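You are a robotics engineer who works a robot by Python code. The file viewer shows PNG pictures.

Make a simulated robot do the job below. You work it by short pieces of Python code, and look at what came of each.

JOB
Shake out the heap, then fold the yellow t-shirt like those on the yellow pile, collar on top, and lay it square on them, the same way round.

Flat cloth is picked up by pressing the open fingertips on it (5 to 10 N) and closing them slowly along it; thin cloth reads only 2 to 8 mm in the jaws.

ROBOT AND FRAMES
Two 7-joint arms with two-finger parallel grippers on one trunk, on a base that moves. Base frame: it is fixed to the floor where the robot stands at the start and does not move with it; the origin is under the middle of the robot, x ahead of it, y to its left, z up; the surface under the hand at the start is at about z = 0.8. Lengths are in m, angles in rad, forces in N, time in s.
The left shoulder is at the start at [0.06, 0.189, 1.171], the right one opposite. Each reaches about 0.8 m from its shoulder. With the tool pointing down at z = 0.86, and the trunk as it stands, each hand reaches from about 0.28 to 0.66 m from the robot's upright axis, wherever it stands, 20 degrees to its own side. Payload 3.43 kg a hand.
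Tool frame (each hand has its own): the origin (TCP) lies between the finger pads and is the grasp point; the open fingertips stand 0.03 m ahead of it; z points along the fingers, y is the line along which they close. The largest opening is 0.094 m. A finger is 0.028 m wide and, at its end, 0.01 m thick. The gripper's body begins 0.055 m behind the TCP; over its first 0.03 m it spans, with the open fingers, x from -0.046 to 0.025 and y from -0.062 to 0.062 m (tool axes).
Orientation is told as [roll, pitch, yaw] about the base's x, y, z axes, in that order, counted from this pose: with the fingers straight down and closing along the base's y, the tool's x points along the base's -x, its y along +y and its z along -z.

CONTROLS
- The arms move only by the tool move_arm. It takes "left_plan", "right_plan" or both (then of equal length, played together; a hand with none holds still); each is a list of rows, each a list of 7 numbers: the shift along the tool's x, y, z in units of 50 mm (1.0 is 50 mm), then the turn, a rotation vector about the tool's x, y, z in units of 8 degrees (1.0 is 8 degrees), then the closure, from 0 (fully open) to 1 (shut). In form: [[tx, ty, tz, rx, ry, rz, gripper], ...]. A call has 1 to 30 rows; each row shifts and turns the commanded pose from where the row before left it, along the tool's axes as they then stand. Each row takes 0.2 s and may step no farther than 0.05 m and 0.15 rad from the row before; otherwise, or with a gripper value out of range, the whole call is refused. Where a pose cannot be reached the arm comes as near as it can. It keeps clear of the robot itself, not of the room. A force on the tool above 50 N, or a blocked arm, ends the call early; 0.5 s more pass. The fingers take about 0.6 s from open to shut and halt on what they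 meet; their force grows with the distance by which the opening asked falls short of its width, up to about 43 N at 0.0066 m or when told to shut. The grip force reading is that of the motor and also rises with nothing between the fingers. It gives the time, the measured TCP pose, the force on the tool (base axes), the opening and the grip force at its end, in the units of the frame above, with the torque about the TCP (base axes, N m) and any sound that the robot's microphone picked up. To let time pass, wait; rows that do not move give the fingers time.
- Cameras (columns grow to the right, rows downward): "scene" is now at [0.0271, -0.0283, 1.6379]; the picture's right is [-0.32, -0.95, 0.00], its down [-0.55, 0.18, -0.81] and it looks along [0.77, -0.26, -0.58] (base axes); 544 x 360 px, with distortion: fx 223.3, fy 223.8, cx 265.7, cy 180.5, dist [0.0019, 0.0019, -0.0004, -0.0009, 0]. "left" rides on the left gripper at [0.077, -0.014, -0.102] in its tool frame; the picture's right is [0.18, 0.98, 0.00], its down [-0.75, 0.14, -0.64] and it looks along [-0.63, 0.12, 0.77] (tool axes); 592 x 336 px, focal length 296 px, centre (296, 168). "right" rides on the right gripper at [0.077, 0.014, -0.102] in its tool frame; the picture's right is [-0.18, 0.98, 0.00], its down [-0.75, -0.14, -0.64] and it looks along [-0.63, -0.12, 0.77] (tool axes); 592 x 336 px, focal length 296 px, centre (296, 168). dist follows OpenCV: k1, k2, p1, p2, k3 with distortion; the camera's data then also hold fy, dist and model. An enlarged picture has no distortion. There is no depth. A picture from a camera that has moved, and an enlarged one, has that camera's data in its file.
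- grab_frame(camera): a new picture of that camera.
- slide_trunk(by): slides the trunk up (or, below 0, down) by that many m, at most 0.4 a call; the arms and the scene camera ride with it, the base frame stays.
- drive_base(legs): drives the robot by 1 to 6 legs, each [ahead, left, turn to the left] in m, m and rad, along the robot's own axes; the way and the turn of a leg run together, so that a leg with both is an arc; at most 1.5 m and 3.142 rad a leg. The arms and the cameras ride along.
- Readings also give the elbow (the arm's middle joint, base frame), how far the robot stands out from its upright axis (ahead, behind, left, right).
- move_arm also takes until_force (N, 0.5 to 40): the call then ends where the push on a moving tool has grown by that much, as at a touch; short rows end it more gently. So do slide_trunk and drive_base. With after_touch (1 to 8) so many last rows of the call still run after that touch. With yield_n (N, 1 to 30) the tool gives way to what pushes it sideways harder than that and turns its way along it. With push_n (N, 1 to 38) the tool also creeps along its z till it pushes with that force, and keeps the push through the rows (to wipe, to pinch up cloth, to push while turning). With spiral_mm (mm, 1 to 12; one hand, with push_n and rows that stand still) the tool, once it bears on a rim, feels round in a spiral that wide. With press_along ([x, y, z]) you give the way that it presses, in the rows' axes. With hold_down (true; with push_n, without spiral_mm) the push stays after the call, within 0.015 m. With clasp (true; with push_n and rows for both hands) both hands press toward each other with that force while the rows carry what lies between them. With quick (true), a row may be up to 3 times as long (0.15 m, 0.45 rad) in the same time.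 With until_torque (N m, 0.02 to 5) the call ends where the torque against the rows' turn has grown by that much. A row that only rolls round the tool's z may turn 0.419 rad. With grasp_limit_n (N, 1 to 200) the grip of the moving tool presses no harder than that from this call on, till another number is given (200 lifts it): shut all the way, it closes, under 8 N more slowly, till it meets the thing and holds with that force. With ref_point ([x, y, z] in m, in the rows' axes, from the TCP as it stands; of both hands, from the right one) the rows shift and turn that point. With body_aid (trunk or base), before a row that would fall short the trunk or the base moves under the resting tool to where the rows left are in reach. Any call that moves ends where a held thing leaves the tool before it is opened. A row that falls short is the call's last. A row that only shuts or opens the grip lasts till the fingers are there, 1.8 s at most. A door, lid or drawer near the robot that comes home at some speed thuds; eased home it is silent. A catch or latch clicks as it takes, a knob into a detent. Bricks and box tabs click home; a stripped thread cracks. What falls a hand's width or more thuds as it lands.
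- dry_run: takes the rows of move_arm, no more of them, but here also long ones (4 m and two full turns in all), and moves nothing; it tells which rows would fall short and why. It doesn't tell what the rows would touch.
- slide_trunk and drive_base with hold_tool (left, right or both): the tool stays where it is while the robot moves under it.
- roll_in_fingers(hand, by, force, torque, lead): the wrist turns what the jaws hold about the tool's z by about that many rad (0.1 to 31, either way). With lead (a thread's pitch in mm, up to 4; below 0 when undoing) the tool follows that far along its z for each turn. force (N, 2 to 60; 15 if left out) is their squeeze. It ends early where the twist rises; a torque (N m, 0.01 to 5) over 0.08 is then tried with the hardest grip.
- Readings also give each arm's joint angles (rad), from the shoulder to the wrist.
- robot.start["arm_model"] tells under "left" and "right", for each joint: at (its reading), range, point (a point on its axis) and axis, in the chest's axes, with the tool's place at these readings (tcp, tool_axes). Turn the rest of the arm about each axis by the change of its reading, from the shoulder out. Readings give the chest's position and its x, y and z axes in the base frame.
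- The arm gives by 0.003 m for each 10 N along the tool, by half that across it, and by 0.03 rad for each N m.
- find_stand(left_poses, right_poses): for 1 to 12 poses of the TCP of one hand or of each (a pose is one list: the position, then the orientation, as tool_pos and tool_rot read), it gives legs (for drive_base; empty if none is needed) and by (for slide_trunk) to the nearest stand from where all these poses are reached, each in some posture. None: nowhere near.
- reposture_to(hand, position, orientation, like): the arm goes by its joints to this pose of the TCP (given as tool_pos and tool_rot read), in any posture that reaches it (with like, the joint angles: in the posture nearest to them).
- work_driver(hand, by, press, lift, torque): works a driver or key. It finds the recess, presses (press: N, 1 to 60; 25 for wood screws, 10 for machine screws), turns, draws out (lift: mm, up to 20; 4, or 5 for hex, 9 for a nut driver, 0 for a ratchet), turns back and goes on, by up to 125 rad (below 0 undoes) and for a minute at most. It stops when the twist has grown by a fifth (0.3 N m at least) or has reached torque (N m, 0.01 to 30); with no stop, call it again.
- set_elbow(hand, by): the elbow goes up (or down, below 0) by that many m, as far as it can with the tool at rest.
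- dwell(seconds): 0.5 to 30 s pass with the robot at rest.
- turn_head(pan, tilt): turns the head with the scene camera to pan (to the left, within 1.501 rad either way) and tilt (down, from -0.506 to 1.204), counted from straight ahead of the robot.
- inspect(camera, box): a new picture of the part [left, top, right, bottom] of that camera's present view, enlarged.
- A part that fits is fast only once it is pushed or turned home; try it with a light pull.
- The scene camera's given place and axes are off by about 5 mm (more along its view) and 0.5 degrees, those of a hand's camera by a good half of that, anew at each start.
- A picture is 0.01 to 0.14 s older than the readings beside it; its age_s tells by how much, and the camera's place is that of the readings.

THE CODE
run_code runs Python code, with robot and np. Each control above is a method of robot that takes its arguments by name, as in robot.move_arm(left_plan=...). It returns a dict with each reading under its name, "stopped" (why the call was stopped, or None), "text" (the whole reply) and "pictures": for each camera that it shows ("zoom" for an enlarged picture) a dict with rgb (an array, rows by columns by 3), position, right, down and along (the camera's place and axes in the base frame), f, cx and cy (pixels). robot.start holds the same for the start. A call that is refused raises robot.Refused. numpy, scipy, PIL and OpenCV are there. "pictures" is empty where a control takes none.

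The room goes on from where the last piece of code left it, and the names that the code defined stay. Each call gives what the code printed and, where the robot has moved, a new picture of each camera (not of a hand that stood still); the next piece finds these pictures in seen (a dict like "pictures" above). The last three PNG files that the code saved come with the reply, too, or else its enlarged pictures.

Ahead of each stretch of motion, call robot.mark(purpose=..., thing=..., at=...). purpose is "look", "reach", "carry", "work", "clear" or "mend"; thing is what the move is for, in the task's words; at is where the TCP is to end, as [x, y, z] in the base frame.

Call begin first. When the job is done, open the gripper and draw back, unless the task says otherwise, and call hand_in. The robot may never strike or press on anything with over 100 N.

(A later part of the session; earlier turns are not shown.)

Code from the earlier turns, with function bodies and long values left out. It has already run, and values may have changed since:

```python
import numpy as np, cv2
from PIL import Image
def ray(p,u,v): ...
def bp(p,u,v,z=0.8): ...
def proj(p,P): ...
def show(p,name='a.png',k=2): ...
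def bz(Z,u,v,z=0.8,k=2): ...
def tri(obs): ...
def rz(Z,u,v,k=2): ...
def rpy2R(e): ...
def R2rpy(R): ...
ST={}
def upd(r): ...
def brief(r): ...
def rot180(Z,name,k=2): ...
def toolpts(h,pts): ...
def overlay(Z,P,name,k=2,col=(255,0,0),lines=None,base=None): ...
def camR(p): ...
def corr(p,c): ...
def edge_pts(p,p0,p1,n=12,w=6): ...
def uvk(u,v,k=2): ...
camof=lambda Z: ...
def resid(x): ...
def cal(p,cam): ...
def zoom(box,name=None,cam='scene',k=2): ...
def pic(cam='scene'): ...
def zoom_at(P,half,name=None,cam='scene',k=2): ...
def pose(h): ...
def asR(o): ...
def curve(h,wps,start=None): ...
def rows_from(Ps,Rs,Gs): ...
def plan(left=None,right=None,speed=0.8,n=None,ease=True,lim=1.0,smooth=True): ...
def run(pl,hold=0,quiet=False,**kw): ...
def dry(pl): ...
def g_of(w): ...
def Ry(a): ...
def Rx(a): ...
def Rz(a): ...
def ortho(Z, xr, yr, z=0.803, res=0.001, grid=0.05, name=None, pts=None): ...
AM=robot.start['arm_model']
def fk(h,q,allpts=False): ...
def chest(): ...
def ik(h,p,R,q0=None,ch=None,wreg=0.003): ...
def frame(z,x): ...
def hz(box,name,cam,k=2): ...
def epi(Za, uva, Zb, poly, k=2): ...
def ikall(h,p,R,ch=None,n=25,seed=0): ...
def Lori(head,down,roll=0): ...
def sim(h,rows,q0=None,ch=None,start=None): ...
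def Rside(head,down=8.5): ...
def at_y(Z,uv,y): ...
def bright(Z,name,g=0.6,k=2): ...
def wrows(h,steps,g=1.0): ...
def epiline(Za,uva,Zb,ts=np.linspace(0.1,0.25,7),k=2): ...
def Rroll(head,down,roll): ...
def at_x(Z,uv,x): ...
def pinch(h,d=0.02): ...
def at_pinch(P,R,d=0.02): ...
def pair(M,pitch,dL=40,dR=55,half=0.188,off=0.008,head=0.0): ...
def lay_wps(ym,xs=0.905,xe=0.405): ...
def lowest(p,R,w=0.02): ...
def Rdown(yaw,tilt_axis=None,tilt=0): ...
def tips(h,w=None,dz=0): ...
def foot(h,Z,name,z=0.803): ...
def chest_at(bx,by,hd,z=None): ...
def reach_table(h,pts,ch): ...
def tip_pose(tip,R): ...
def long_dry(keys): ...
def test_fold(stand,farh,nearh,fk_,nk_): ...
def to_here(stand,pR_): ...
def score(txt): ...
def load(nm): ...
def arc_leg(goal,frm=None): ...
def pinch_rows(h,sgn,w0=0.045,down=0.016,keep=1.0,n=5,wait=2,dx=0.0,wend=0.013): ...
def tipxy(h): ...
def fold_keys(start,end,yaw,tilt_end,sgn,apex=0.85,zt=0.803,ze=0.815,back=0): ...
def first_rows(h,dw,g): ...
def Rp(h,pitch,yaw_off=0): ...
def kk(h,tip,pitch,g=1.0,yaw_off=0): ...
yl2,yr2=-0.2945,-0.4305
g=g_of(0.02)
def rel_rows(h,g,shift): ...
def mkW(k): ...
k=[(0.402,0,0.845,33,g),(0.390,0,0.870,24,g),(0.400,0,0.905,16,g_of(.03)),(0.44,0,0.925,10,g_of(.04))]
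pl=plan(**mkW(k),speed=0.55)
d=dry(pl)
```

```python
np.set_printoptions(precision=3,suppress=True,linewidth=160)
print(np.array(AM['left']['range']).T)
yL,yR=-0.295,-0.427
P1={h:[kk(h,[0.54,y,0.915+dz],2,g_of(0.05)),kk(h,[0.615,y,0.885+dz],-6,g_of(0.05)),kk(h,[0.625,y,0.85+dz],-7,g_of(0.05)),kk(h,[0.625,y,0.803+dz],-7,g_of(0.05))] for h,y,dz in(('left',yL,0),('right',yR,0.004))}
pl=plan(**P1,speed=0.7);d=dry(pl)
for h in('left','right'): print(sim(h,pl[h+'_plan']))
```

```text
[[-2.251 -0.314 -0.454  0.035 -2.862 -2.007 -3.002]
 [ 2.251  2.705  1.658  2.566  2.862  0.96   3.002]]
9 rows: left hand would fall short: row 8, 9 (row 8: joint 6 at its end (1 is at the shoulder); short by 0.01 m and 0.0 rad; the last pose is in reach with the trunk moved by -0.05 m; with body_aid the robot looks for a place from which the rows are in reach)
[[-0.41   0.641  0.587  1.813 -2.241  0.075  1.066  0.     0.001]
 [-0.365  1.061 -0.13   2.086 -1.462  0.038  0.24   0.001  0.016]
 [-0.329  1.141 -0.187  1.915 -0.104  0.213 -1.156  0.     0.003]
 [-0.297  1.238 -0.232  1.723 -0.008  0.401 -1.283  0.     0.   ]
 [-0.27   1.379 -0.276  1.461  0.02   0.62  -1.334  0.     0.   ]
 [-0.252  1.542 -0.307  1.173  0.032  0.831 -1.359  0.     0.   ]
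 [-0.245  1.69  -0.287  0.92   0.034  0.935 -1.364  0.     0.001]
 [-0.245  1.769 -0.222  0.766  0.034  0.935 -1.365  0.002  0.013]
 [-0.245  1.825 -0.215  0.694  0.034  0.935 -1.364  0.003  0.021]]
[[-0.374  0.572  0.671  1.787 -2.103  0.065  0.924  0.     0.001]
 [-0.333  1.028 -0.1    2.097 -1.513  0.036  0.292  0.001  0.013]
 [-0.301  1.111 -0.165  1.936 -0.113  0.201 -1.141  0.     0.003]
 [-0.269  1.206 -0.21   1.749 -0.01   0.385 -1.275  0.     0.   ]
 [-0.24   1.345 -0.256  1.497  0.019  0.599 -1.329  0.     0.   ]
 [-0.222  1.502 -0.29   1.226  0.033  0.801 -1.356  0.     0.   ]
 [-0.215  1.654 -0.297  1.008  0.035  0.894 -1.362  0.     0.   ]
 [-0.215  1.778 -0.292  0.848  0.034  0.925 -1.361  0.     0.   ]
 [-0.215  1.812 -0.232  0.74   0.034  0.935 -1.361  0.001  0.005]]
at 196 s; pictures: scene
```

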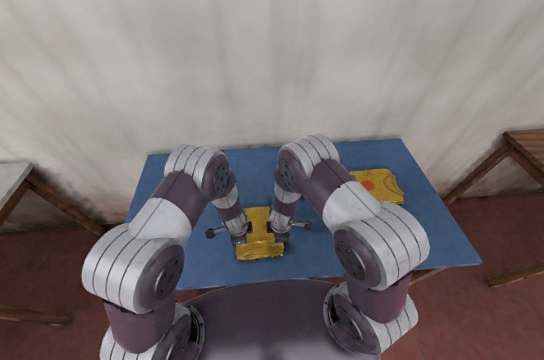

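```python
HEAD=-92.5
ax=np.array([np.cos(np.radians(HEAD)),np.sin(np.radians(HEAD)),0]);lat=np.array([-ax[1],ax[0],0])  # lat = pair's left
FE=np.array([0.695,-0.82,0])
def lay(h,s,z,pitch,g=1.0,half=0.066,head=HEAD,fe=None):
    a=np.array([np.cos(np.radians(head)),np.sin(np.radians(head)),0]);l=np.array([-a[1],a[0],0])
    tip=(FE if fe is None else fe)+a*s+l*(half if h=='left' else -half)+[0,0,z+(0.004 if h=='right' else 0)]
    return kk(h,tip,pitch,g,head)
def chest_at(st,z=1.27): return np.array([st[0],st[1],z]),Rz(np.radians(st[2]))
rg={h:np.array(AM[h]['range']) for h in('left','right')}
q_seed=[-0.3,0.6,0.2,1.6,0.0,-0.8,-1.3]
for st in [(0.26,-0.59,-45),(0.26,-0.52,-45),(0.24,-0.52,-55),(0.28,-0.62,-35),(0.30,-0.66,-25),(0.26,-0.66,-45)]:
  for pe in (40,55):
    s=''
    for h in('left','right'):
        q=np.array(q_seed,float)
        for (ss,z,p) in [(0.23,1.08,pe),(0.15,0.99,pe),(0.02,0.865,pe),(-0.02,0.885,pe)]:
            k=lay(h,ss,z,p);q,e1,e2=ik(h,k[0],k[1],q,chest_at(st))
            if ss in(0.23,-0.02): s+='\n   %s s=%.2f %s m=%.2f e=%.3f'%(h[0],ss,q.round(2),np.minimum(q-rg[h][:,0],rg[h][:,1]-q).min(),e1+0.2*e2)
    print(st,pe,s)
```

```text
(0.26, -0.59, -45) 40 
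   l s=0.23 [-0.11  1.04 -0.05  1.3  -2.12 -0.52  0.03] m=0.40 e=0.001
   l s=-0.02 [ 0.35  0.94  0.67  1.37 -1.4  -0.65 -1.3 ] m=0.99 e=0.000
   r s=0.23 [-0.51  0.88  0.03  1.5   2.14 -0.84 -2.64] m=0.37 e=0.000
   r s=-0.02 [-1.04  1.38  0.08  1.16  2.3  -0.97 -2.2 ] m=0.53 e=0.000
(0.26, -0.59, -45) 55 
   l s=0.23 [-0.06  1.01  0.04  1.41 -1.4  -0.62 -0.72] m=0.50 e=0.000
   l s=-0.02 [ 0.46  1.21  0.38  1.51 -1.32 -0.95 -1.52] m=0.83 e=0.000
   r s=0.23 [-0.59  0.94  0.09  1.5   1.85 -1.   -2.32] m=0.54 e=0.000
   r s=-0.02 [-1.12  1.59  0.01  0.95  2.21 -1.26 -2.15] m=0.46 e=0.000
(0.26, -0.52, -45) 40 
   l s=0.23 [-0.19  1.29 -0.12  0.84 -2.45 -0.65  0.47] m=0.33 e=0.001
   l s=-0.02 [ 0.19  0.86  0.97  0.92 -1.55 -0.58 -0.93] m=0.69 e=0.000
   r s=0.23 [-0.37  0.96 -0.    1.38  2.15 -0.8  -2.79] m=0.21 e=0.000
   r s=-0.02 [-0.89  1.33  0.13  1.21  2.17 -0.88 -2.2 ] m=0.58 e=0.000
(0.26, -0.52, -45) 55 
   l s=0.23 [-0.14  1.22 -0.07  1.11 -1.65 -0.55 -0.35] m=0.39 e=0.001
   l s=-0.02 [ 0.29  1.22  0.42  1.36 -1.22 -0.9  -1.39] m=0.87 e=0.000
   r s=0.23 [-0.45  1.    0.05  1.41  1.8  -0.94 -2.42] m=0.51 e=0.000
   r s=-0.02 [-0.98  1.52  0.06  1.06  2.08 -1.15 -2.12] m=0.52 e=0.000
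(0.24, -0.52, -55) 40 
   l s=0.23 [ 0.03  1.17 -0.09  1.05 -2.32 -0.59  0.28] m=0.37 e=0.001
   l s=-0.02 [ 0.45  0.91  0.79  1.15 -1.48 -0.61 -1.1 ] m=0.87 e=0.000
   r s=0.23 [-0.55  1.21 -0.18  1.11  2.27 -0.92 -2.98] m=0.03 e=0.004
   r s=-0.02 [-1.02  1.54 -0.07  0.99  2.27 -0.99 -2.43] m=0.38 e=0.000
(0.24, -0.52, -55) 55 
   l s=0.23 [ 0.08  1.13 -0.02  1.24 -1.54 -0.58 -0.51] m=0.43 e=0.001
   l s=-0.02 [ 0.55  1.23  0.38  1.42 -1.28 -0.92 -1.43] m=0.83 e=0.000
   r s=0.23 [-0.62  1.19 -0.03  1.1   1.93 -0.99 -2.66] m=0.34 e=0.000
   r s=-0.02 [-1.1   1.74 -0.07  0.7   2.13 -1.26 -2.37] m=0.39 e=0.000
(0.28, -0.62, -35) 40 
   l s=0.23 [-0.29  1.03 -0.05  1.31 -2.11 -0.52  0.02] m=0.40 e=0.001
   l s=-0.02 [ 0.18  0.93  0.66  1.37 -1.39 -0.65 -1.31] m=0.99 e=0.000
   r s=0.23 [-0.4   0.72  0.08  1.78  2.03 -0.78 -2.39] m=0.54 e=0.000
   r s=-0.02 [-0.98  1.29  0.12  1.36  2.3  -0.91 -2.02] m=0.56 e=0.000
(0.28, -0.62, -35) 55 
   l s=0.23 [-0.23  1.    0.05  1.42 -1.39 -0.62 -0.73] m=0.50 e=0.000
   l s=-0.02 [ 0.29  1.21  0.38  1.51 -1.32 -0.95 -1.53] m=0.83 e=0.000
   r s=0.23 [-0.5   0.79  0.16  1.75  1.81 -1.   -2.11] m=0.61 e=0.000
   r s=-0.02 [-1.07  1.48  0.07  1.14  2.27 -1.21 -1.99] m=0.52 e=0.000
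(0.3, -0.66, -25) 40 
   l s=0.23 [-0.44  1.   -0.04  1.36 -2.06 -0.52 -0.06] m=0.41 e=0.001
   l s=-0.02 [ 0.05  0.96  0.61  1.43 -1.4  -0.66 -1.34] m=1.05 e=0.000
   r s=0.23 [-0.32  0.59  0.13  2.03  1.95 -0.76 -2.16] m=0.53 e=0.000
   r s=-0.02 [-0.96  1.24  0.13  1.5   2.36 -0.87 -1.87] m=0.51 e=0.000
(0.3, -0.66, -25) 55 
   l s=0.23 [-0.38  0.97  0.06  1.46 -1.38 -0.64 -0.77] m=0.52 e=0.000
   l s=-0.02 [ 0.16  1.21  0.37  1.52 -1.36 -0.95 -1.53] m=0.83 e=0.000
   r s=0.23 [-0.44  0.67  0.21  1.97  1.81 -1.   -1.91] m=0.60 e=0.000
   r s=-0.02 [-1.04  1.43  0.1   1.26  2.36 -1.19 -1.87] m=0.50 e=0.000
(0.26, -0.66, -45) 40 
   l s=0.23 [-0.02  0.87  0.    1.59 -1.86 -0.51 -0.35] m=0.46 e=0.001
   l s=-0.02 [ 0.54  1.    0.5   1.59 -1.43 -0.69 -1.49] m=0.95 e=0.000
   r s=0.23 [-0.65  0.83  0.06  1.56  2.18 -0.89 -2.52] m=0.48 e=0.000
   r s=-0.02 [-1.17  1.46  0.02  1.04  2.42 -1.09 -2.22] m=0.44 e=0.000
(0.26, -0.66, -45) 55 
   l s=0.23 [ 0.05  0.86  0.14  1.63 -1.31 -0.71 -0.95] m=0.59 e=0.000
   l s=-0.02 [ 0.66  1.2   0.38  1.57 -1.48 -0.96 -1.59] m=0.83 e=0.000
   r s=0.23 [-0.74  0.91  0.11  1.53  1.95 -1.08 -2.26] m=0.56 e=0.000
   r s=-0.02 [-1.24  1.74 -0.08  0.72  2.33 -1.43 -2.23] m=0.37 e=0.000
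at 196 s; pictures: none, as the robot has not moved
```

```python
for bx in (0.13,0.16,0.19):
    st=(bx,-0.361,0.7)
    ks={h:[to_here(st,k[:2]) for k in [kk(h,[0.60,y,0.90+dz],-2),kk(h,[0.625,y,0.86+dz],-7),kk(h,[0.625,y,0.803+dz],-7),kk(h,[0.61,y,0.803+dz],-7)]] for h,y,dz in(('left',yL,0),('right',yR,0.004))}
    print(bx,score(long_dry(ks)))
    for h in ks:
        q=None
        pl=plan(**{h:[(p,R,0.5) for p,R in ks[h]]},speed=0.5);o=sim(h,pl[h+'_plan']);print(h,o[-1],'maxstep',np.abs(np.diff(o[:,:7],axis=0)).max().round(2))
```

```text
0.13 OK
left [-0.279  1.597 -0.214  1.316  0.061  0.562 -1.358  0.     0.   ] maxstep 1.74
right [-0.255  1.56  -0.185  1.346  0.062  0.541 -1.359  0.     0.   ] maxstep 1.7
0.16 OK
left [-0.297  1.537 -0.195  1.479  0.082  0.44  -1.362  0.     0.   ] maxstep 1.75
right [-0.241  1.513 -0.214  1.587 -2.837 -0.35   1.538  0.004  0.083] maxstep 1.04
0.19 OK
left [-0.294  1.502 -0.214  1.675 -2.837 -0.281  1.559  0.002  0.056] maxstep 0.82
right [-0.273  1.486 -0.214  1.706 -2.837 -0.268  1.561  0.002  0.052] maxstep 0.9
at 196 s; pictures: scene
```

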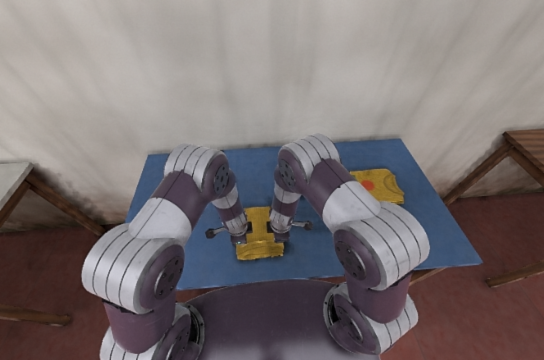

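```python
g5=g_of(0.05)
P1={h:[kk(h,[0.51,y,0.915+dz],1,g5),kk(h,[0.555,y,0.875+dz],-7,g5)] for h,y,dz in(('left',yL,0),('right',yR,0.004))}
pl=plan(**P1,speed=0.6);d=dry(pl)
if 'every row' in d['text']:
    robot.mark(purpose='reach',thing='folded yellow t-shirt: its fold edge',at=[0.63,-0.361,0.835])
    r=run(pl);print(ST['left_joint angles'],ST['right_joint angles'])
    if not r['stopped']:
        r=upd(robot.drive_base(legs=[[0.07,0,0]]));brief(r);print(tipxy('left'),tipxy('right'))
        Z=zoom_at([0.53,-0.365,0.83],0.2)
        ortho(Z,(0.3,0.75),(-0.6,-0.12),0.812,0.0005,name='o.png')
        L=hz([0,0,592,336],None,'left');Rr=hz([0,0,592,336],None,'right')
        ol=ortho(L,(0.38,0.72),(-0.52,-0.2),0.81,0.0006);orr=ortho(Rr,(0.38,0.72),(-0.52,-0.2),0.81,0.0006)
        Image.fromarray(np.hstack([ol,orr])).save('o2.png')
```

```text
6 rows: every row is in reach
left pos [0.5578, -0.2952, 0.9055] rot [-0.129, -0.002, -1.578] F [-0.1, -0.4, 0.2] w 0.0487 gf 0.1
right pos [0.5583, -0.4266, 0.9094] rot [0.12, 0.004, 1.575] F [0.3, 0.3, 0.4] w 0.049 gf 0.1
t 200.8 stopped None base [0.0705, -0.3613, 0.012] chest [0.0709, -0.3623, 1.2742]
  >> ["left joints allow a turn about the tool's z of: [1.571, -4.363]", "right joints allow a turn about the tool's z of: [4.189, -1.571]"]
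[-0.279, 1.395, -0.227, 1.487, 0.059, 0.611, -1.367] [-0.253, 1.101, 0.333, 1.196, 0.045, 0.627, -1.342]
left pos [0.6312, -0.294, 0.9036] rot [-0.131, -0.002, -1.578] F [-0.5, -0.3, 0.1] w 0.0487 gf 0.0
right pos [0.6309, -0.4256, 0.9078] rot [0.122, 0.005, 1.575] F [0.4, 0.1, 0.1] w 0.049 gf 0.1
t 202.3 stopped None base [0.1377, -0.3628, 0.013] chest [0.1441, -0.3612, 1.2742]
[ 0.627 -0.294  0.874] [ 0.627 -0.426  0.878]
at 202 s; pictures: scene, right, left, o.png, o2.png
```

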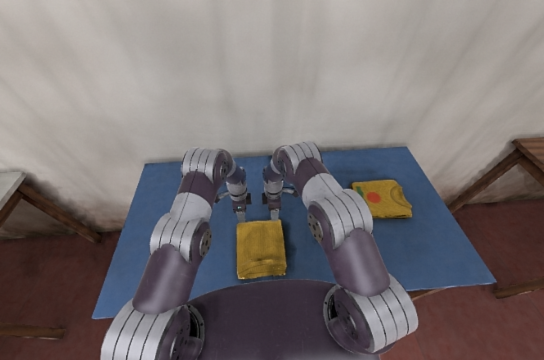

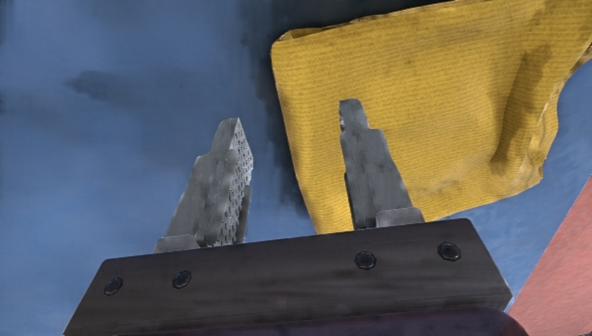

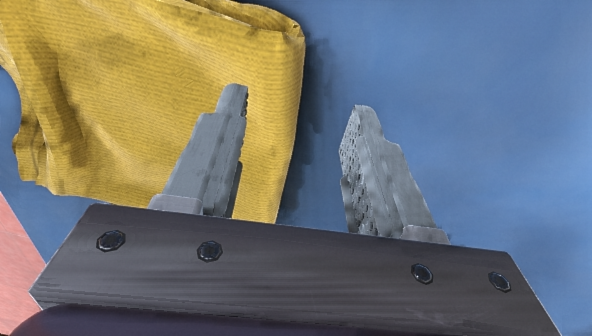

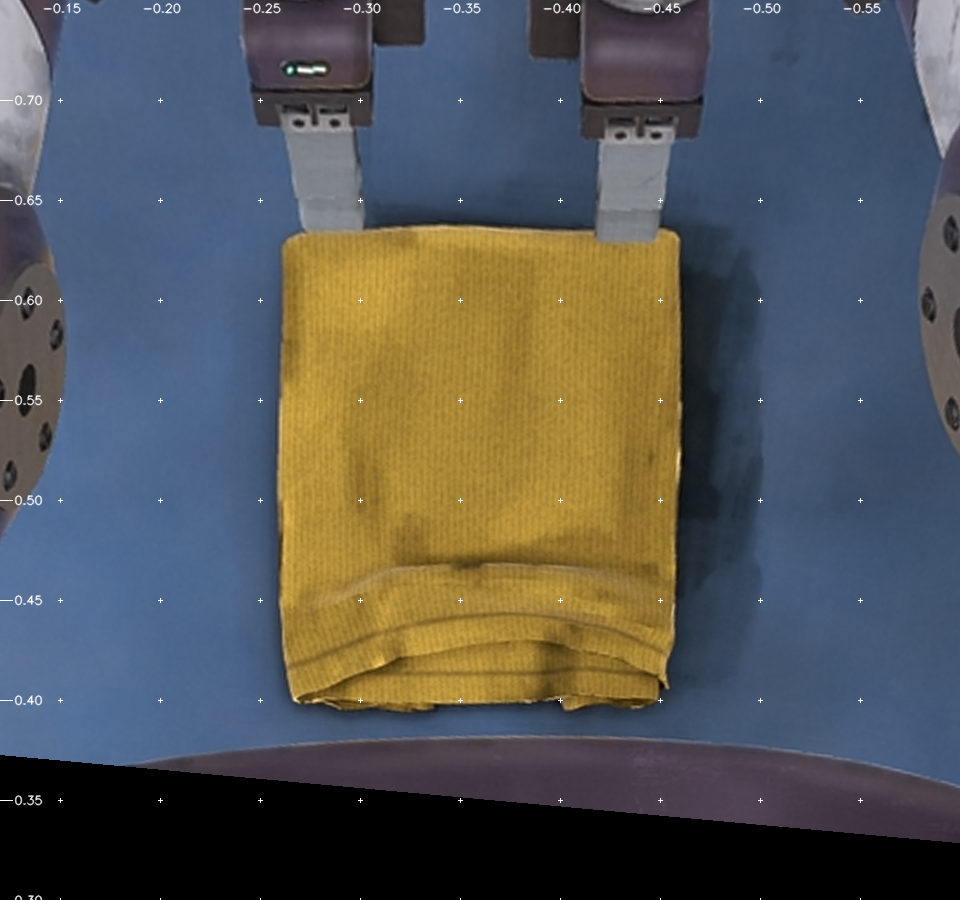

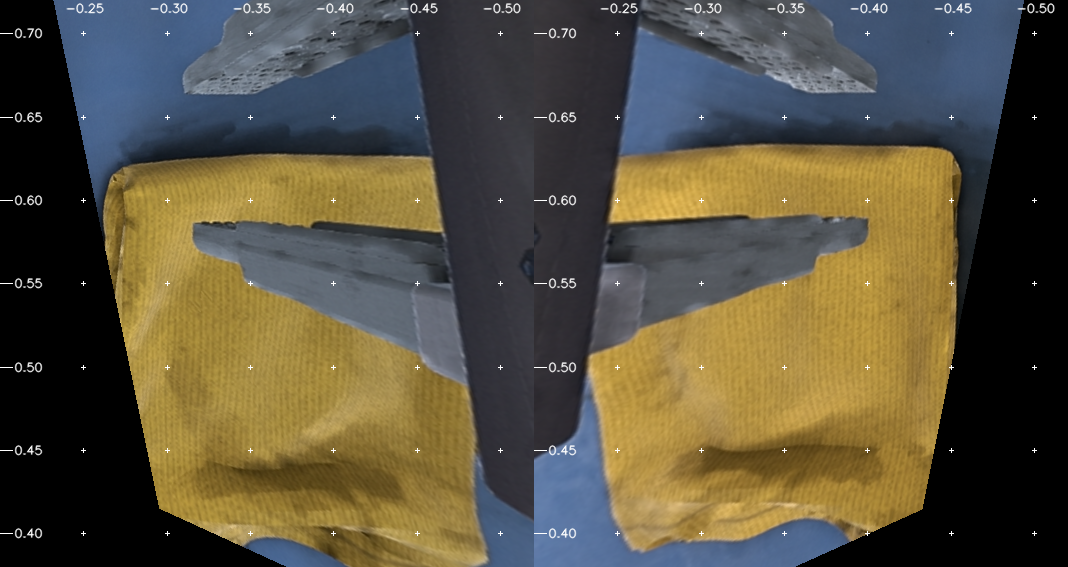

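```python
xL,xR=0.6145,0.6215
P2={'left':[kk('left',[xL+0.001,-0.294,0.84],-7,g5),kk('left',[xL,-0.294,0.810],-7,g5)],'right':[kk('right',[xR+0.001,-0.427,0.844],-7,g5),kk('right',[xR,-0.427,0.814],-7,g5)]}
pl=plan(**P2,n=4);d=dry(pl)
if 'every row' in d['text']:
    robot.mark(purpose='reach',thing='folded yellow t-shirt: its fold edge',at=[0.62,-0.361,0.835])
    r=run(pl);print(tipxy('left'),tipxy('right'))
    a=hz([130,0,500,210],'a.png','left');b=hz([100,20,440,213],'b.png','right')
```

```text
4 rows: every row is in reach
left pos [0.6158, -0.2943, 0.8409] rot [-0.122, -0.002, -1.569] F [-0.3, -0.1, 0.5] w 0.0487 gf 0.0
right pos [0.6229, -0.4267, 0.8449] rot [0.12, 0.005, 1.575] F [0.5, 0.1, 0.5] w 0.049 gf 0.1
t 203.6 stopped None base [0.1375, -0.3628, 0.013] chest [0.1413, -0.3613, 1.2746]
  >> ["left joints allow a turn about the tool's z of: [1.571, -4.363]", "right joints allow a turn about the tool's z of: [4.363, -1.571]"]
[ 0.612 -0.294  0.811] [ 0.619 -0.427  0.815]
at 204 s; pictures: scene, right, left, a.png, b.png
```

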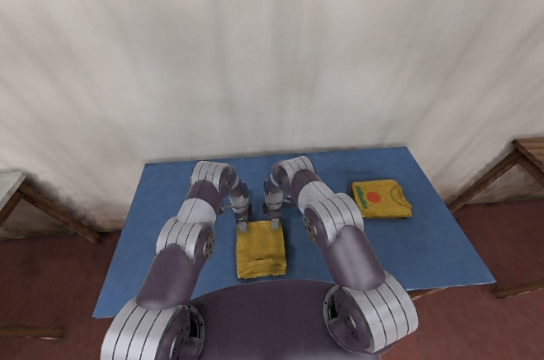

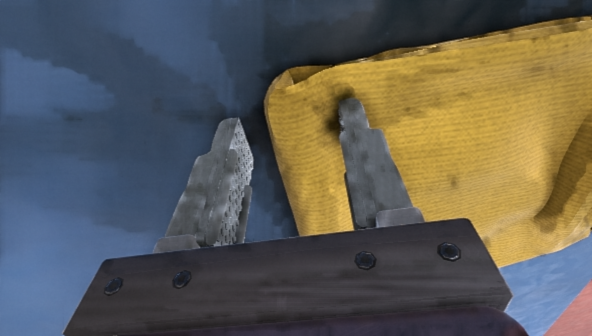

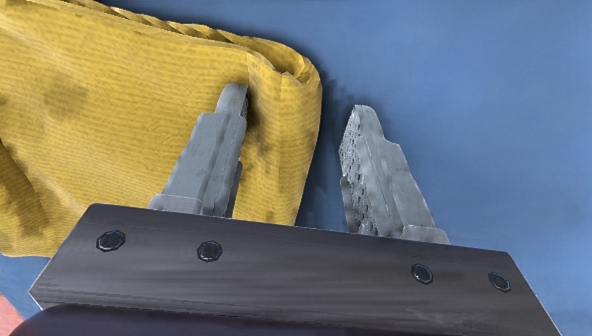

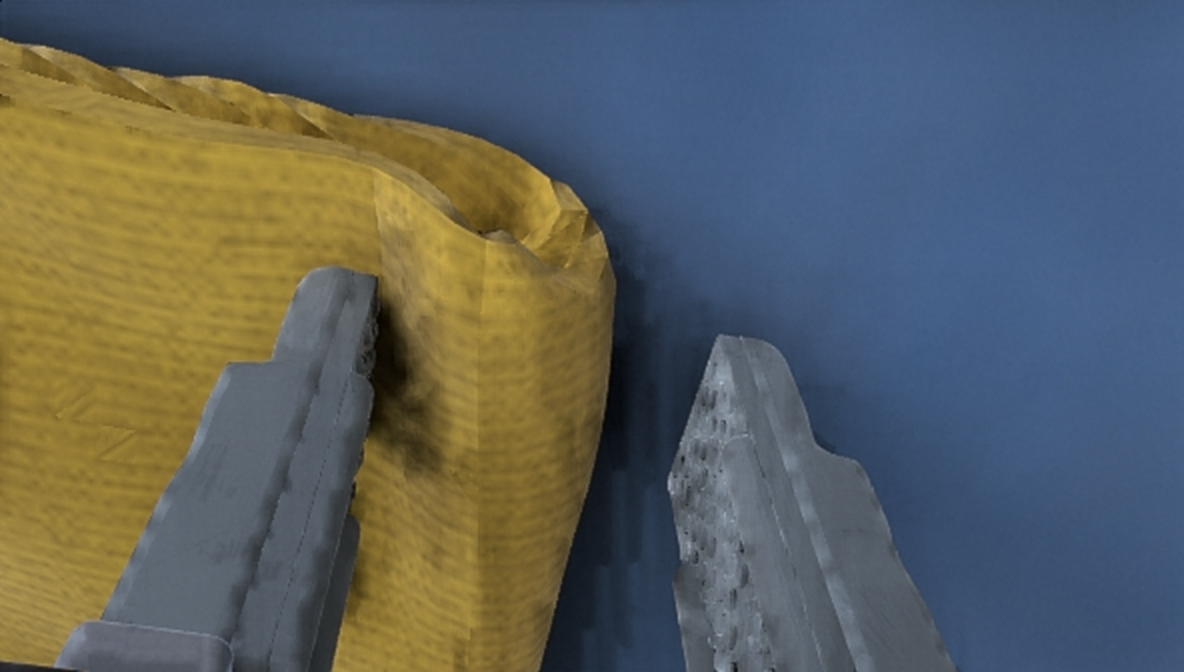

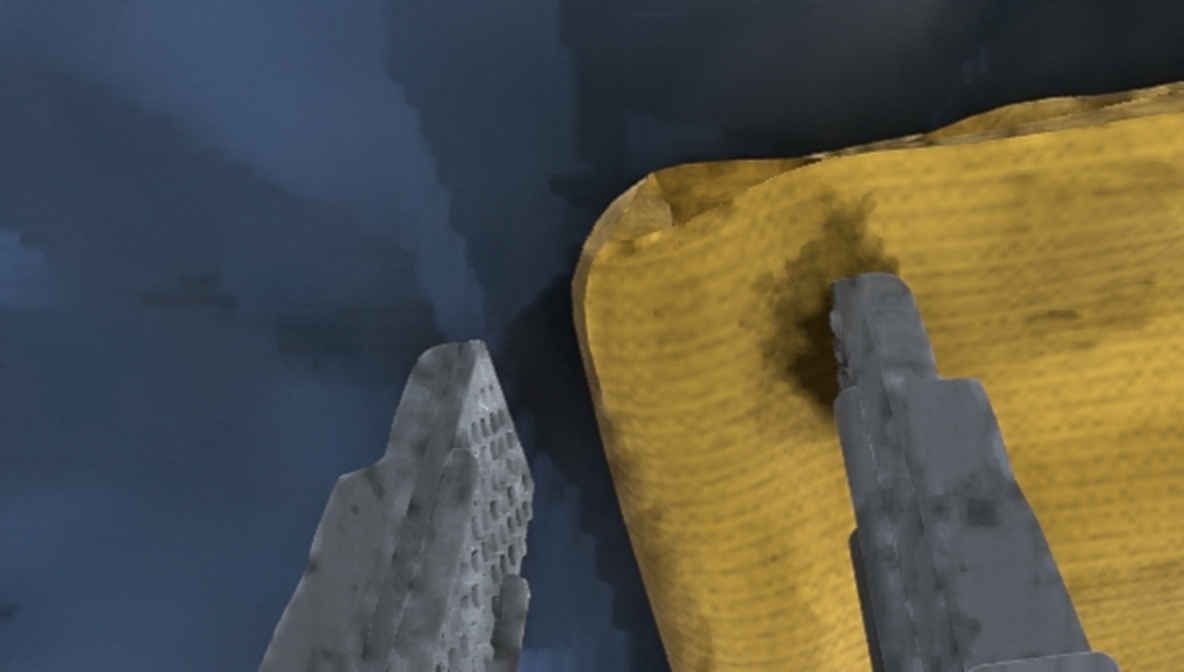

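```python
robot.mark(purpose='reach',thing='folded yellow t-shirt: pinch its fold edge',at=[0.60,-0.361,0.833])
pl={'left_plan':pinch_rows('left',-1,w0=0.049,down=0.007,keep=0.7,wait=3,wend=0.016),'right_plan':pinch_rows('right',1,w0=0.049,down=0.007,keep=0.7,wait=3,wend=0.016)}
r=run(pl,push_n=7);print(tipxy('left'),tipxy('right'))
a=hz([130,0,500,210],'a.png','left');b=hz([100,20,440,213],'b.png','right')
Z=zoom_at([0.53,-0.365,0.83],0.2)
ortho(Z,(0.3,0.75),(-0.6,-0.12),0.812,0.0005,name='o.png');
```

```text
left pos [0.6016, -0.2948, 0.8357] rot [-0.116, 0.002, -1.566] F [2.2, -2.0, 7.6] w 0.009 gf 17.9
right pos [0.6089, -0.4261, 0.8403] rot [0.121, -0.005, 1.576] F [1.7, 1.2, 8.5] w 0.0078 gf 38.8
t 206.0 stopped None base [0.1376, -0.3628, 0.013] chest [0.1406, -0.3612, 1.2743]
  >> ["left joints allow a turn about the tool's z of: [1.571, -4.363]", "right joints allow a turn about the tool's z of: [4.363, -1.571]"]
[ 0.598 -0.295  0.806] [ 0.605 -0.426  0.811]
at 207 s; pictures: scene, right, left, a.png, b.png, o.png
```

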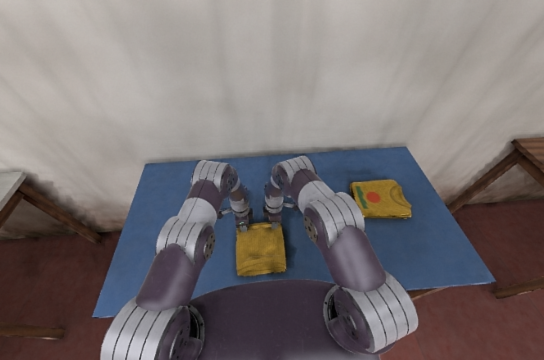

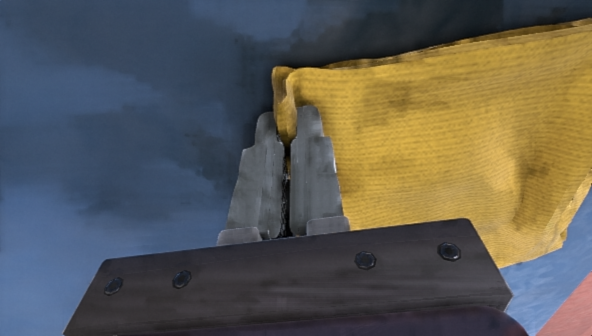

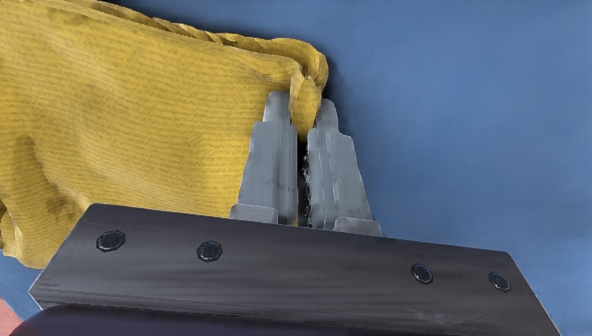

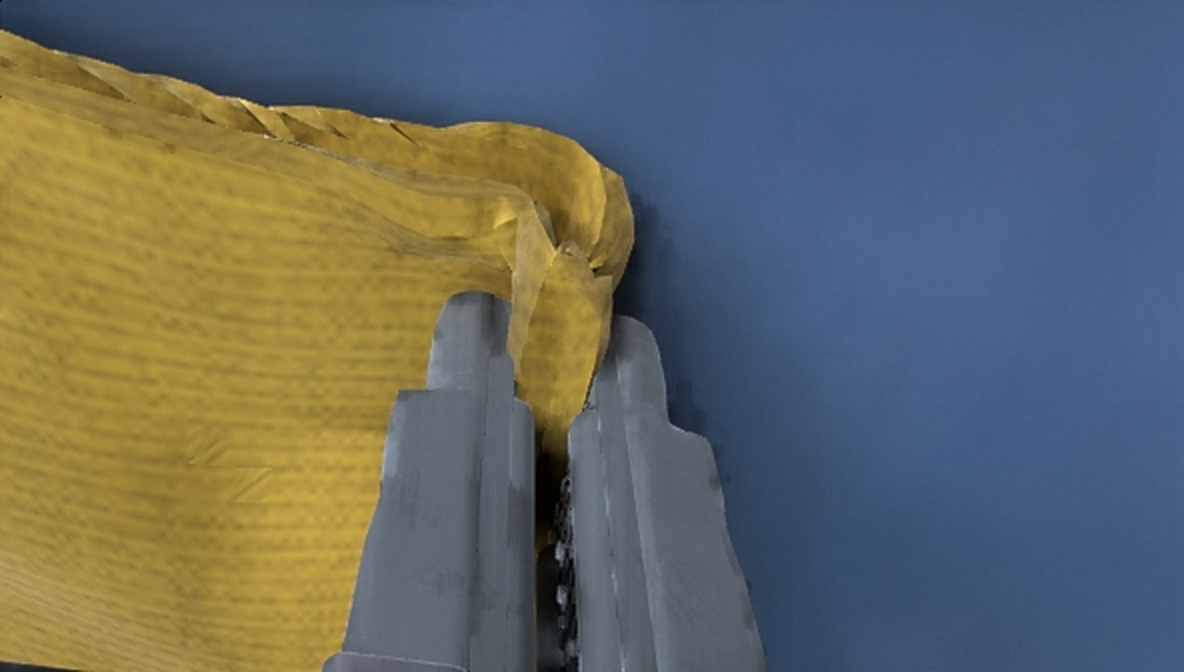

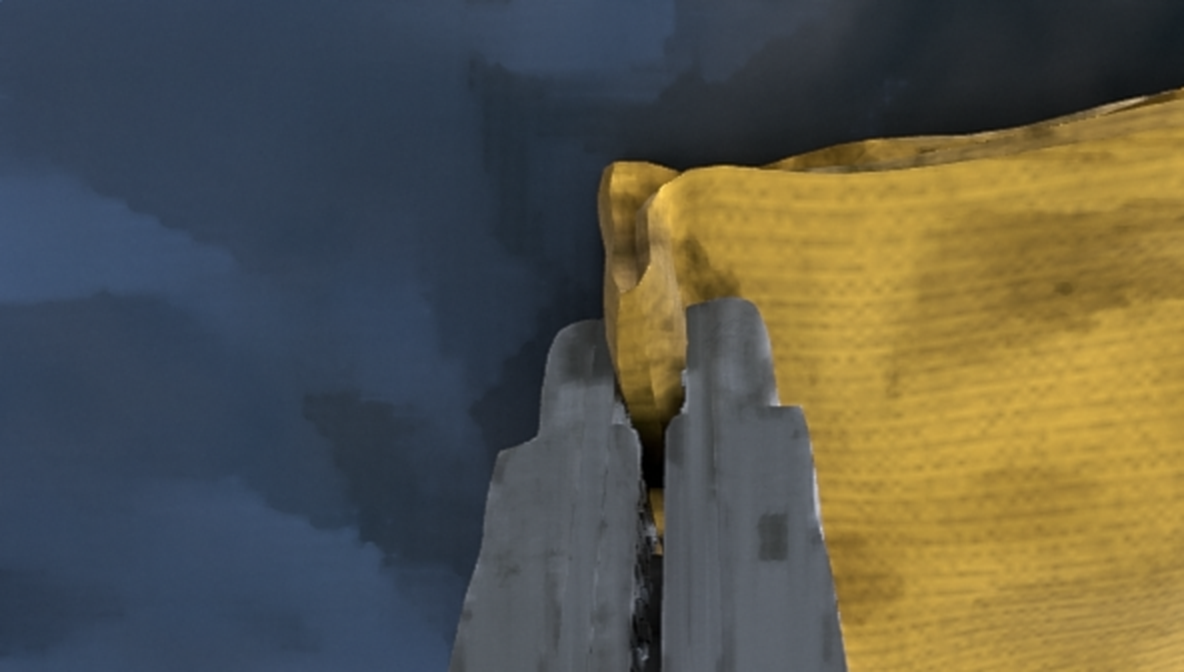

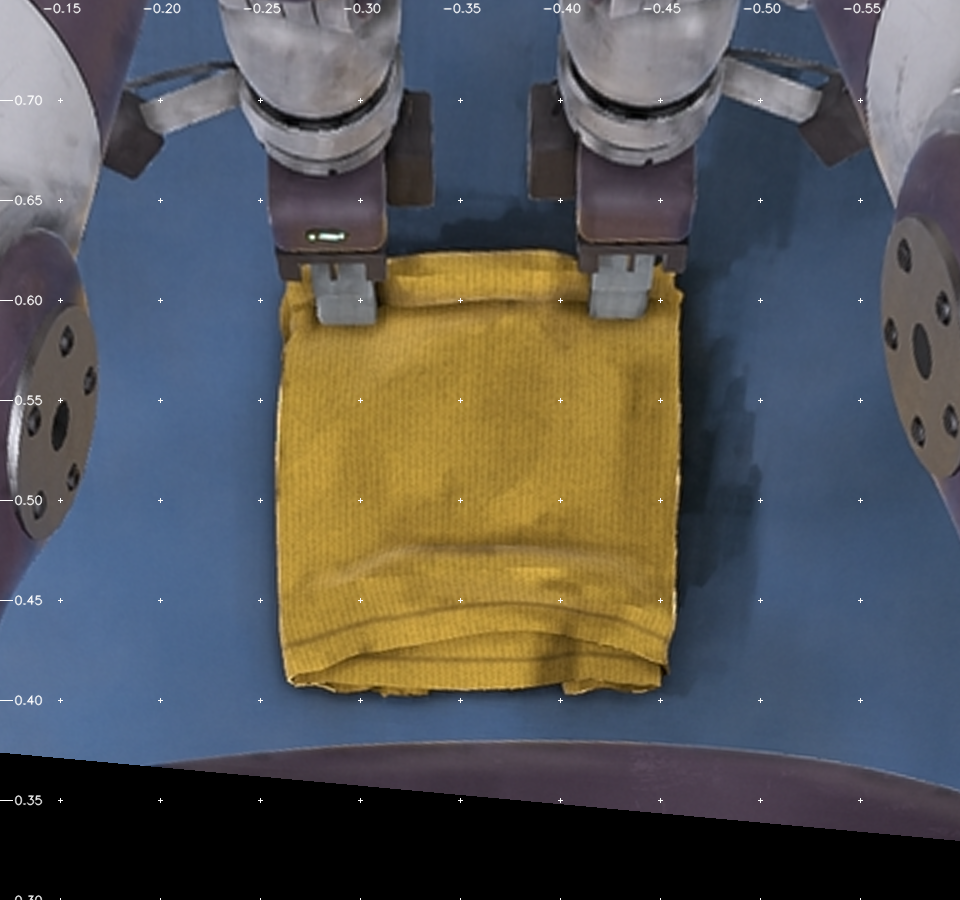

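```python
tl,tr=tipxy('left'),tipxy('right')
def sh_axis(h):
    c,C=chest();return c+C@np.array(AM[h]['point'][0])
print(sh_axis('left'),AM['left']['axis'][0])
def kp(h,tip,pitch,toe=1.0,g=1.0):
    s=sh_axis(h);az=np.arctan2(tip[1]-s[1],tip[0]-s[0])*toe
    R=Rz(az)@Ry(np.radians(-pitch))@Rz(-az)@Rdown(-90 if h=='left' else 90)
    p,R=tip_pose(tip,R);return (p,R,g)
def liftkeys(xe=0.585,pe=58):
    K={}
    for h,t,dz,dx in(('left',tl,0,0),('right',tr,0.004,0.005)):
        y=t[1]
        K[h]=[kp(h,[0.595+dx,y,0.828+dz],-5,0.3),kp(h,[0.580+dx,y,0.90+dz],10),kp(h,[0.565+dx,y,0.98+dz],33),kp(h,[0.57+dx,y,1.045+dz],52),kp(h,[xe+dx,y,1.095+dz],pe,0.6)]
    return K
K=liftkeys();plL=plan(**K,speed=0.6);dry(plL)
for h in K: print(sim(h,plL[h+'_plan']))
```

```text
[ 0.196 -0.172  1.175] [-0.0007, -0.0003, 1.0]
15 rows: every row is in reach
[[-0.303  1.459 -0.148  1.499  0.054  0.425 -1.333  0.     0.   ]
 [-0.311  1.336 -0.12   1.661  0.05   0.287 -1.325  0.     0.   ]
 [-0.318  1.22  -0.09   1.817  0.067  0.129 -1.336  0.     0.   ]
 [-0.327  1.122 -0.063  1.951 -0.005 -0.022 -1.256  0.     0.002]
 [-0.33   1.042 -0.036  2.063 -0.003 -0.168 -1.254  0.     0.   ]
 [-0.334  0.975 -0.008  2.162 -0.002 -0.316 -1.252  0.     0.   ]
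 [-0.337  0.919  0.021  2.249 -0.    -0.463 -1.25   0.     0.   ]
 [-0.339  0.874  0.049  2.322  0.001 -0.607 -1.249  0.     0.   ]
 [-0.339  0.837  0.074  2.382  0.    -0.741 -1.249  0.     0.   ]
 [-0.338  0.809  0.1    2.428  0.    -0.874 -1.25   0.     0.   ]
 [-0.337  0.79   0.128  2.467 -0.    -1.008 -1.251  0.     0.   ]
 [-0.335  0.77   0.155  2.501 -0.    -1.137 -1.252  0.     0.   ]
 [-0.357  0.736  0.167  2.536  0.043 -1.225 -1.265  0.     0.   ]
 [-0.414  0.652  0.182  2.541  0.159 -1.213 -1.309  0.     0.   ]
 [-0.44   0.609  0.181  2.541  0.217 -1.198 -1.339  0.     0.   ]]
[[-0.269  1.193  0.391  1.17   0.051  0.483 -1.333  0.     0.   ]
 [-0.279  1.042  0.457  1.316  0.039  0.347 -1.312  0.     0.   ]
 [-0.286  0.902  0.518  1.453  0.039  0.202 -1.306  0.     0.   ]
 [-0.293  0.782  0.569  1.572  0.02   0.065 -1.28   0.     0.   ]
 [-0.297  0.68   0.616  1.673  0.006 -0.068 -1.263  0.     0.   ]
 [-0.301  0.59   0.661  1.764  0.001 -0.202 -1.254  0.     0.   ]
 [-0.305  0.512  0.705  1.844  0.002 -0.335 -1.251  0.     0.   ]
 [-0.307  0.444  0.745  1.911  0.003 -0.462 -1.25   0.     0.   ]
 [-0.307  0.385  0.78   1.966  0.002 -0.58  -1.249  0.     0.   ]
 [-0.306  0.337  0.815  2.008  0.002 -0.696 -1.25   0.     0.   ]
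 [-0.304  0.296  0.85   2.043  0.001 -0.813 -1.251  0.     0.   ]
 [-0.303  0.255  0.883  2.074  0.001 -0.923 -1.251  0.     0.   ]
 [-0.325  0.205  0.897  2.11   0.049 -0.998 -1.276  0.     0.   ]
 [-0.382  0.152  0.863  2.144  0.179 -1.001 -1.349  0.     0.   ]
 [-0.408  0.127  0.841  2.157  0.244 -0.996 -1.392  0.     0.   ]]
at 207 s; pictures: scene
```

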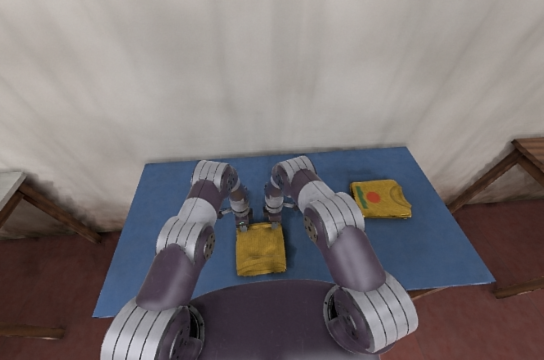

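```python
def liftkeys(pe=52):
    K={}
    for h,t,dz,dx in(('left',tl,0,0),('right',tr,0.004,0.005)):
        y=t[1]
        K[h]=[kp(h,[0.595+dx,y,0.828+dz],-5,0.4),kp(h,[0.582+dx,y,0.90+dz],12),kp(h,[0.580+dx,y,0.975+dz],33),kp(h,[0.60+dx,y,1.04+dz],47,0.7),kp(h,[0.64+dx,y,1.08+dz],pe,0.0)]
    return K
K=liftkeys()
for st in [(0.26,-0.59,-45),(0.24,-0.56,-50),(0.28,-0.62,-35),(0.22,-0.56,-60),(0.26,-0.52,-45)]:
  for pe in (55,68):
    ks={h:[k[:2] for k in K[h]]+[to_here(st,lay(h,s_,z_,p_)[:2]) for s_,z_,p_ in[(0.235,1.07,52),(0.15,0.99,54),(0.025,0.865,pe),(-0.025,0.885,pe),(-0.05,0.95,pe-10)]] for h in K}
    print(st,pe,score(long_dry(ks)))
```

```text
(0.26, -0.59, -45) 55 OK
(0.26, -0.59, -45) 68 r 8, 9, 10: the arm would meet the robot's body; short by 0.034
(0.24, -0.56, -50) 55 r 8, 9: the arm would meet the robot's body; short by 0.004
(0.24, -0.56, -50) 68 r 8, 9, 10: the arm would meet the robot's body; short by 0.043
(0.28, -0.62, -35) 55 OK
(0.28, -0.62, -35) 68 r 8, 9: the arm would meet the robot's body; short by 0.01
(0.22, -0.56, -60) 55 r 8, 9, 10: the arm would meet the robot's body; short by 0.086
(0.22, -0.56, -60) 68 r 8, 9, 10: the arm would meet the robot's body; short by 0.111
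(0.26, -0.52, -45) 55 OK
(0.26, -0.52, -45) 68 r 9: the arm would meet the robot's body; short by 0.035
at 207 s; pictures: scene
```

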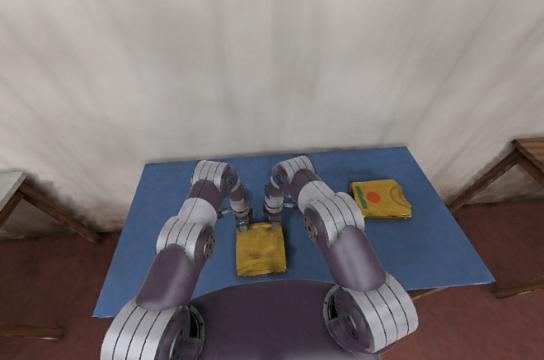

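```python
for st in [(0.28,-0.56,-35),(0.29,-0.58,-28),(0.29,-0.63,-25),(0.28,-0.53,-35),(0.30,-0.60,-20),(0.26,-0.60,-30)]:
  for pe in (60,70):
    ks={h:[k[:2] for k in K[h]]+[to_here(st,lay(h,s_,z_,p_)[:2]) for s_,z_,p_ in[(0.245,1.07,52),(0.15,0.99,54),(0.025,0.865,pe),(-0.025,0.885,pe),(-0.05,0.95,pe-10)]] for h in K}
    print(st,pe,round(st[0]+0.11*np.sin(np.radians(-st[2]))-0.065*np.cos(np.radians(st[2])),3),score(long_dry(ks)))
```

```text
(0.28, -0.56, -35) 60 0.29 OK
(0.28, -0.56, -35) 70 0.29 OK
(0.29, -0.58, -28) 60 0.284 OK
(0.29, -0.58, -28) 70 0.284 OK
(0.29, -0.63, -25) 60 0.278 OK
(0.29, -0.63, -25) 70 0.278 OK
(0.28, -0.53, -35) 60 0.29 OK
(0.28, -0.53, -35) 70 0.29 OK
(0.3, -0.6, -20) 60 0.277 OK
(0.3, -0.6, -20) 70 0.277 OK
(0.26, -0.6, -30) 60 0.259 OK
(0.26, -0.6, -30) 70 0.259 OK
at 207 s; pictures: scene
```

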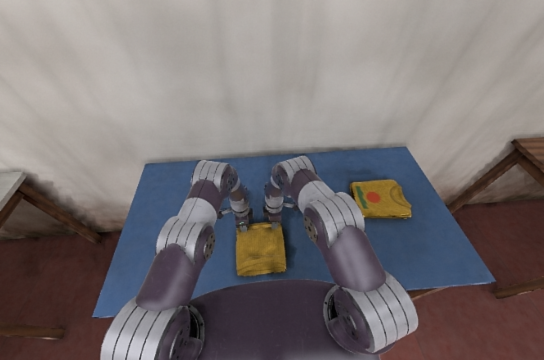

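```python
plL=plan(**K,speed=0.6);d=dry(plL)
for h in K: print(sim(h,plL[h+'_plan'])[[2,3,4,5,6,-1]])
if 'every row' in d['text']:
    robot.mark(purpose='carry',thing='folded yellow t-shirt to the yellow pile',at=[0.69,-0.83,0.88])
    r=run(plL);print(ST['left_joint angles'],ST['right_joint angles'])
    Z=zoom_at([0.65,-0.365,0.97],0.2,'z.png')
```

```text
15 rows: every row is in reach
[[-0.317  1.245 -0.093  1.789  0.063  0.143 -1.333  0.     0.   ]
 [-0.325  1.139 -0.03   1.892  0.057 -0.001 -1.319  0.     0.004]
 [-0.326  1.063 -0.004  1.995  0.001 -0.139 -1.263  0.     0.   ]
 [-0.327  0.999  0.021  2.084  0.    -0.273 -1.261  0.     0.   ]
 [-0.328  0.945  0.046  2.162  0.    -0.406 -1.261  0.     0.   ]
 [-0.462  0.693  0.032  2.346  0.47  -0.846 -1.61   0.     0.   ]]
[[-0.285  0.931  0.512  1.427  0.039  0.214 -1.306  0.     0.   ]
 [-0.29   0.821  0.564  1.534  0.043  0.081 -1.307  0.     0.   ]
 [-0.294  0.725  0.611  1.624  0.025 -0.044 -1.285  0.     0.   ]
 [-0.295  0.642  0.652  1.705  0.006 -0.167 -1.265  0.     0.   ]
 [-0.295  0.569  0.69   1.776  0.003 -0.288 -1.262  0.     0.   ]
 [-0.43   0.302  0.667  1.975  0.535 -0.734 -1.698  0.     0.   ]]
left pos [0.6153, -0.2943, 1.0956] rot [0.902, -0.005, -1.576] F [0.7, 0.4, 0.5] w 0.0085 gf 16.6
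right pos [0.6183, -0.4265, 1.0991] rot [-0.906, 0.004, 1.564] F [0.2, 0.7, -0.1] w 0.0071 gf 35.6
t 211.5 stopped None base [0.1375, -0.3628, 0.013] chest [0.1398, -0.3614, 1.2769]
  >> ["left joints allow a turn about the tool's z of: [1.222, -5.061]", "right joints allow a turn about the tool's z of: [5.061, -1.222]"]
[-0.456, 0.653, 0.133, 2.293, 0.45, -0.848, -1.597] [-0.438, 0.239, 0.791, 1.899, 0.564, -0.721, -1.719]
at 212 s; pictures: scene, right, left, z.png
```

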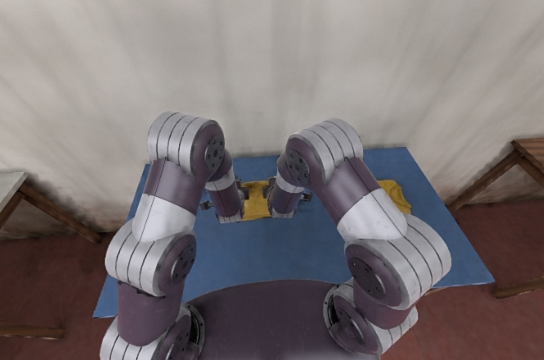

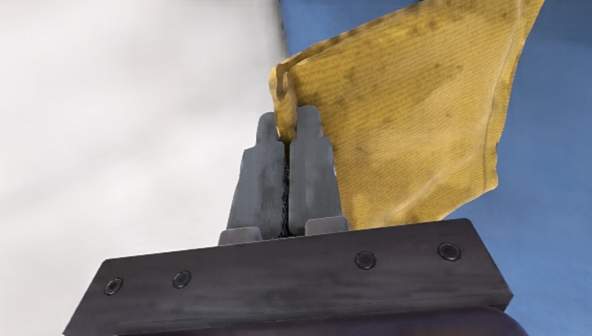

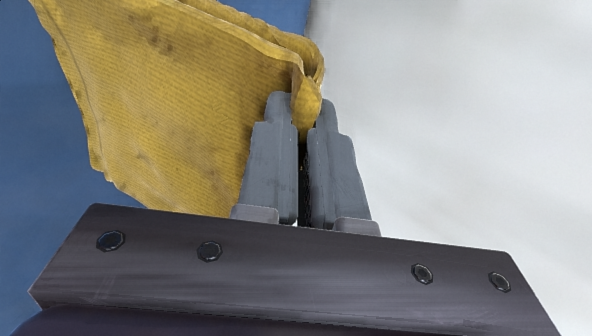

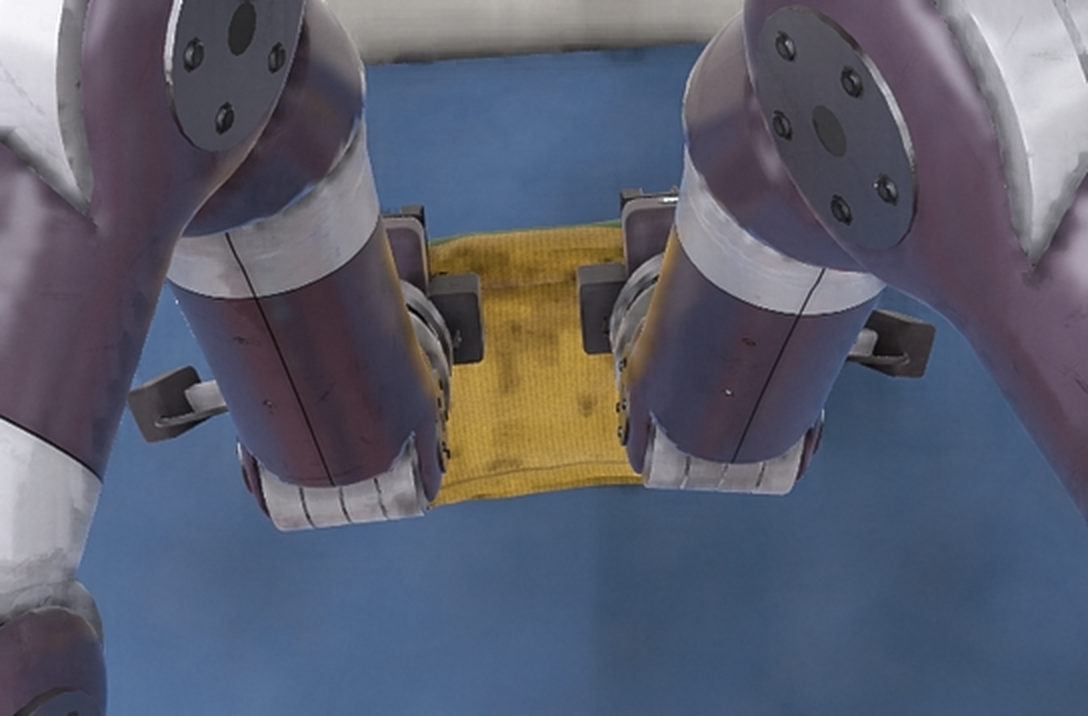

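```python
STAND=(0.275,-0.59,-28)
leg=arc_leg(STAND);print(leg)
r=upd(robot.drive_base(legs=[leg]));brief(r);print(tipxy('left'),tipxy('right'))
Z=zoom_at([0.69,-0.94,0.85],0.2,'z.png')
ortho(Z,(0.5,0.9),(-1.15,-0.7),0.836,0.0005,name='o.png');
```

```text
[0.18913693444708338, -0.19039792370516959, -0.5016921905584123]
left pos [0.7324, -0.7606, 1.0954] rot [0.904, -0.002, -2.072] F [0.7, -0.3, 0.5] w 0.0085 gf 15.6
right pos [0.6726, -0.8789, 1.0986] rot [-0.906, 0.004, 1.072] F [0.6, 0.5, -0.2] w 0.0071 gf 36.2
t 215.5 stopped None base [0.28, -0.5894, -0.48] chest [0.2815, -0.5945, 1.2769]
[ 0.753 -0.772  1.077] [ 0.693 -0.89   1.08 ]
at 216 s; pictures: scene, right, left, z.png, o.png
```

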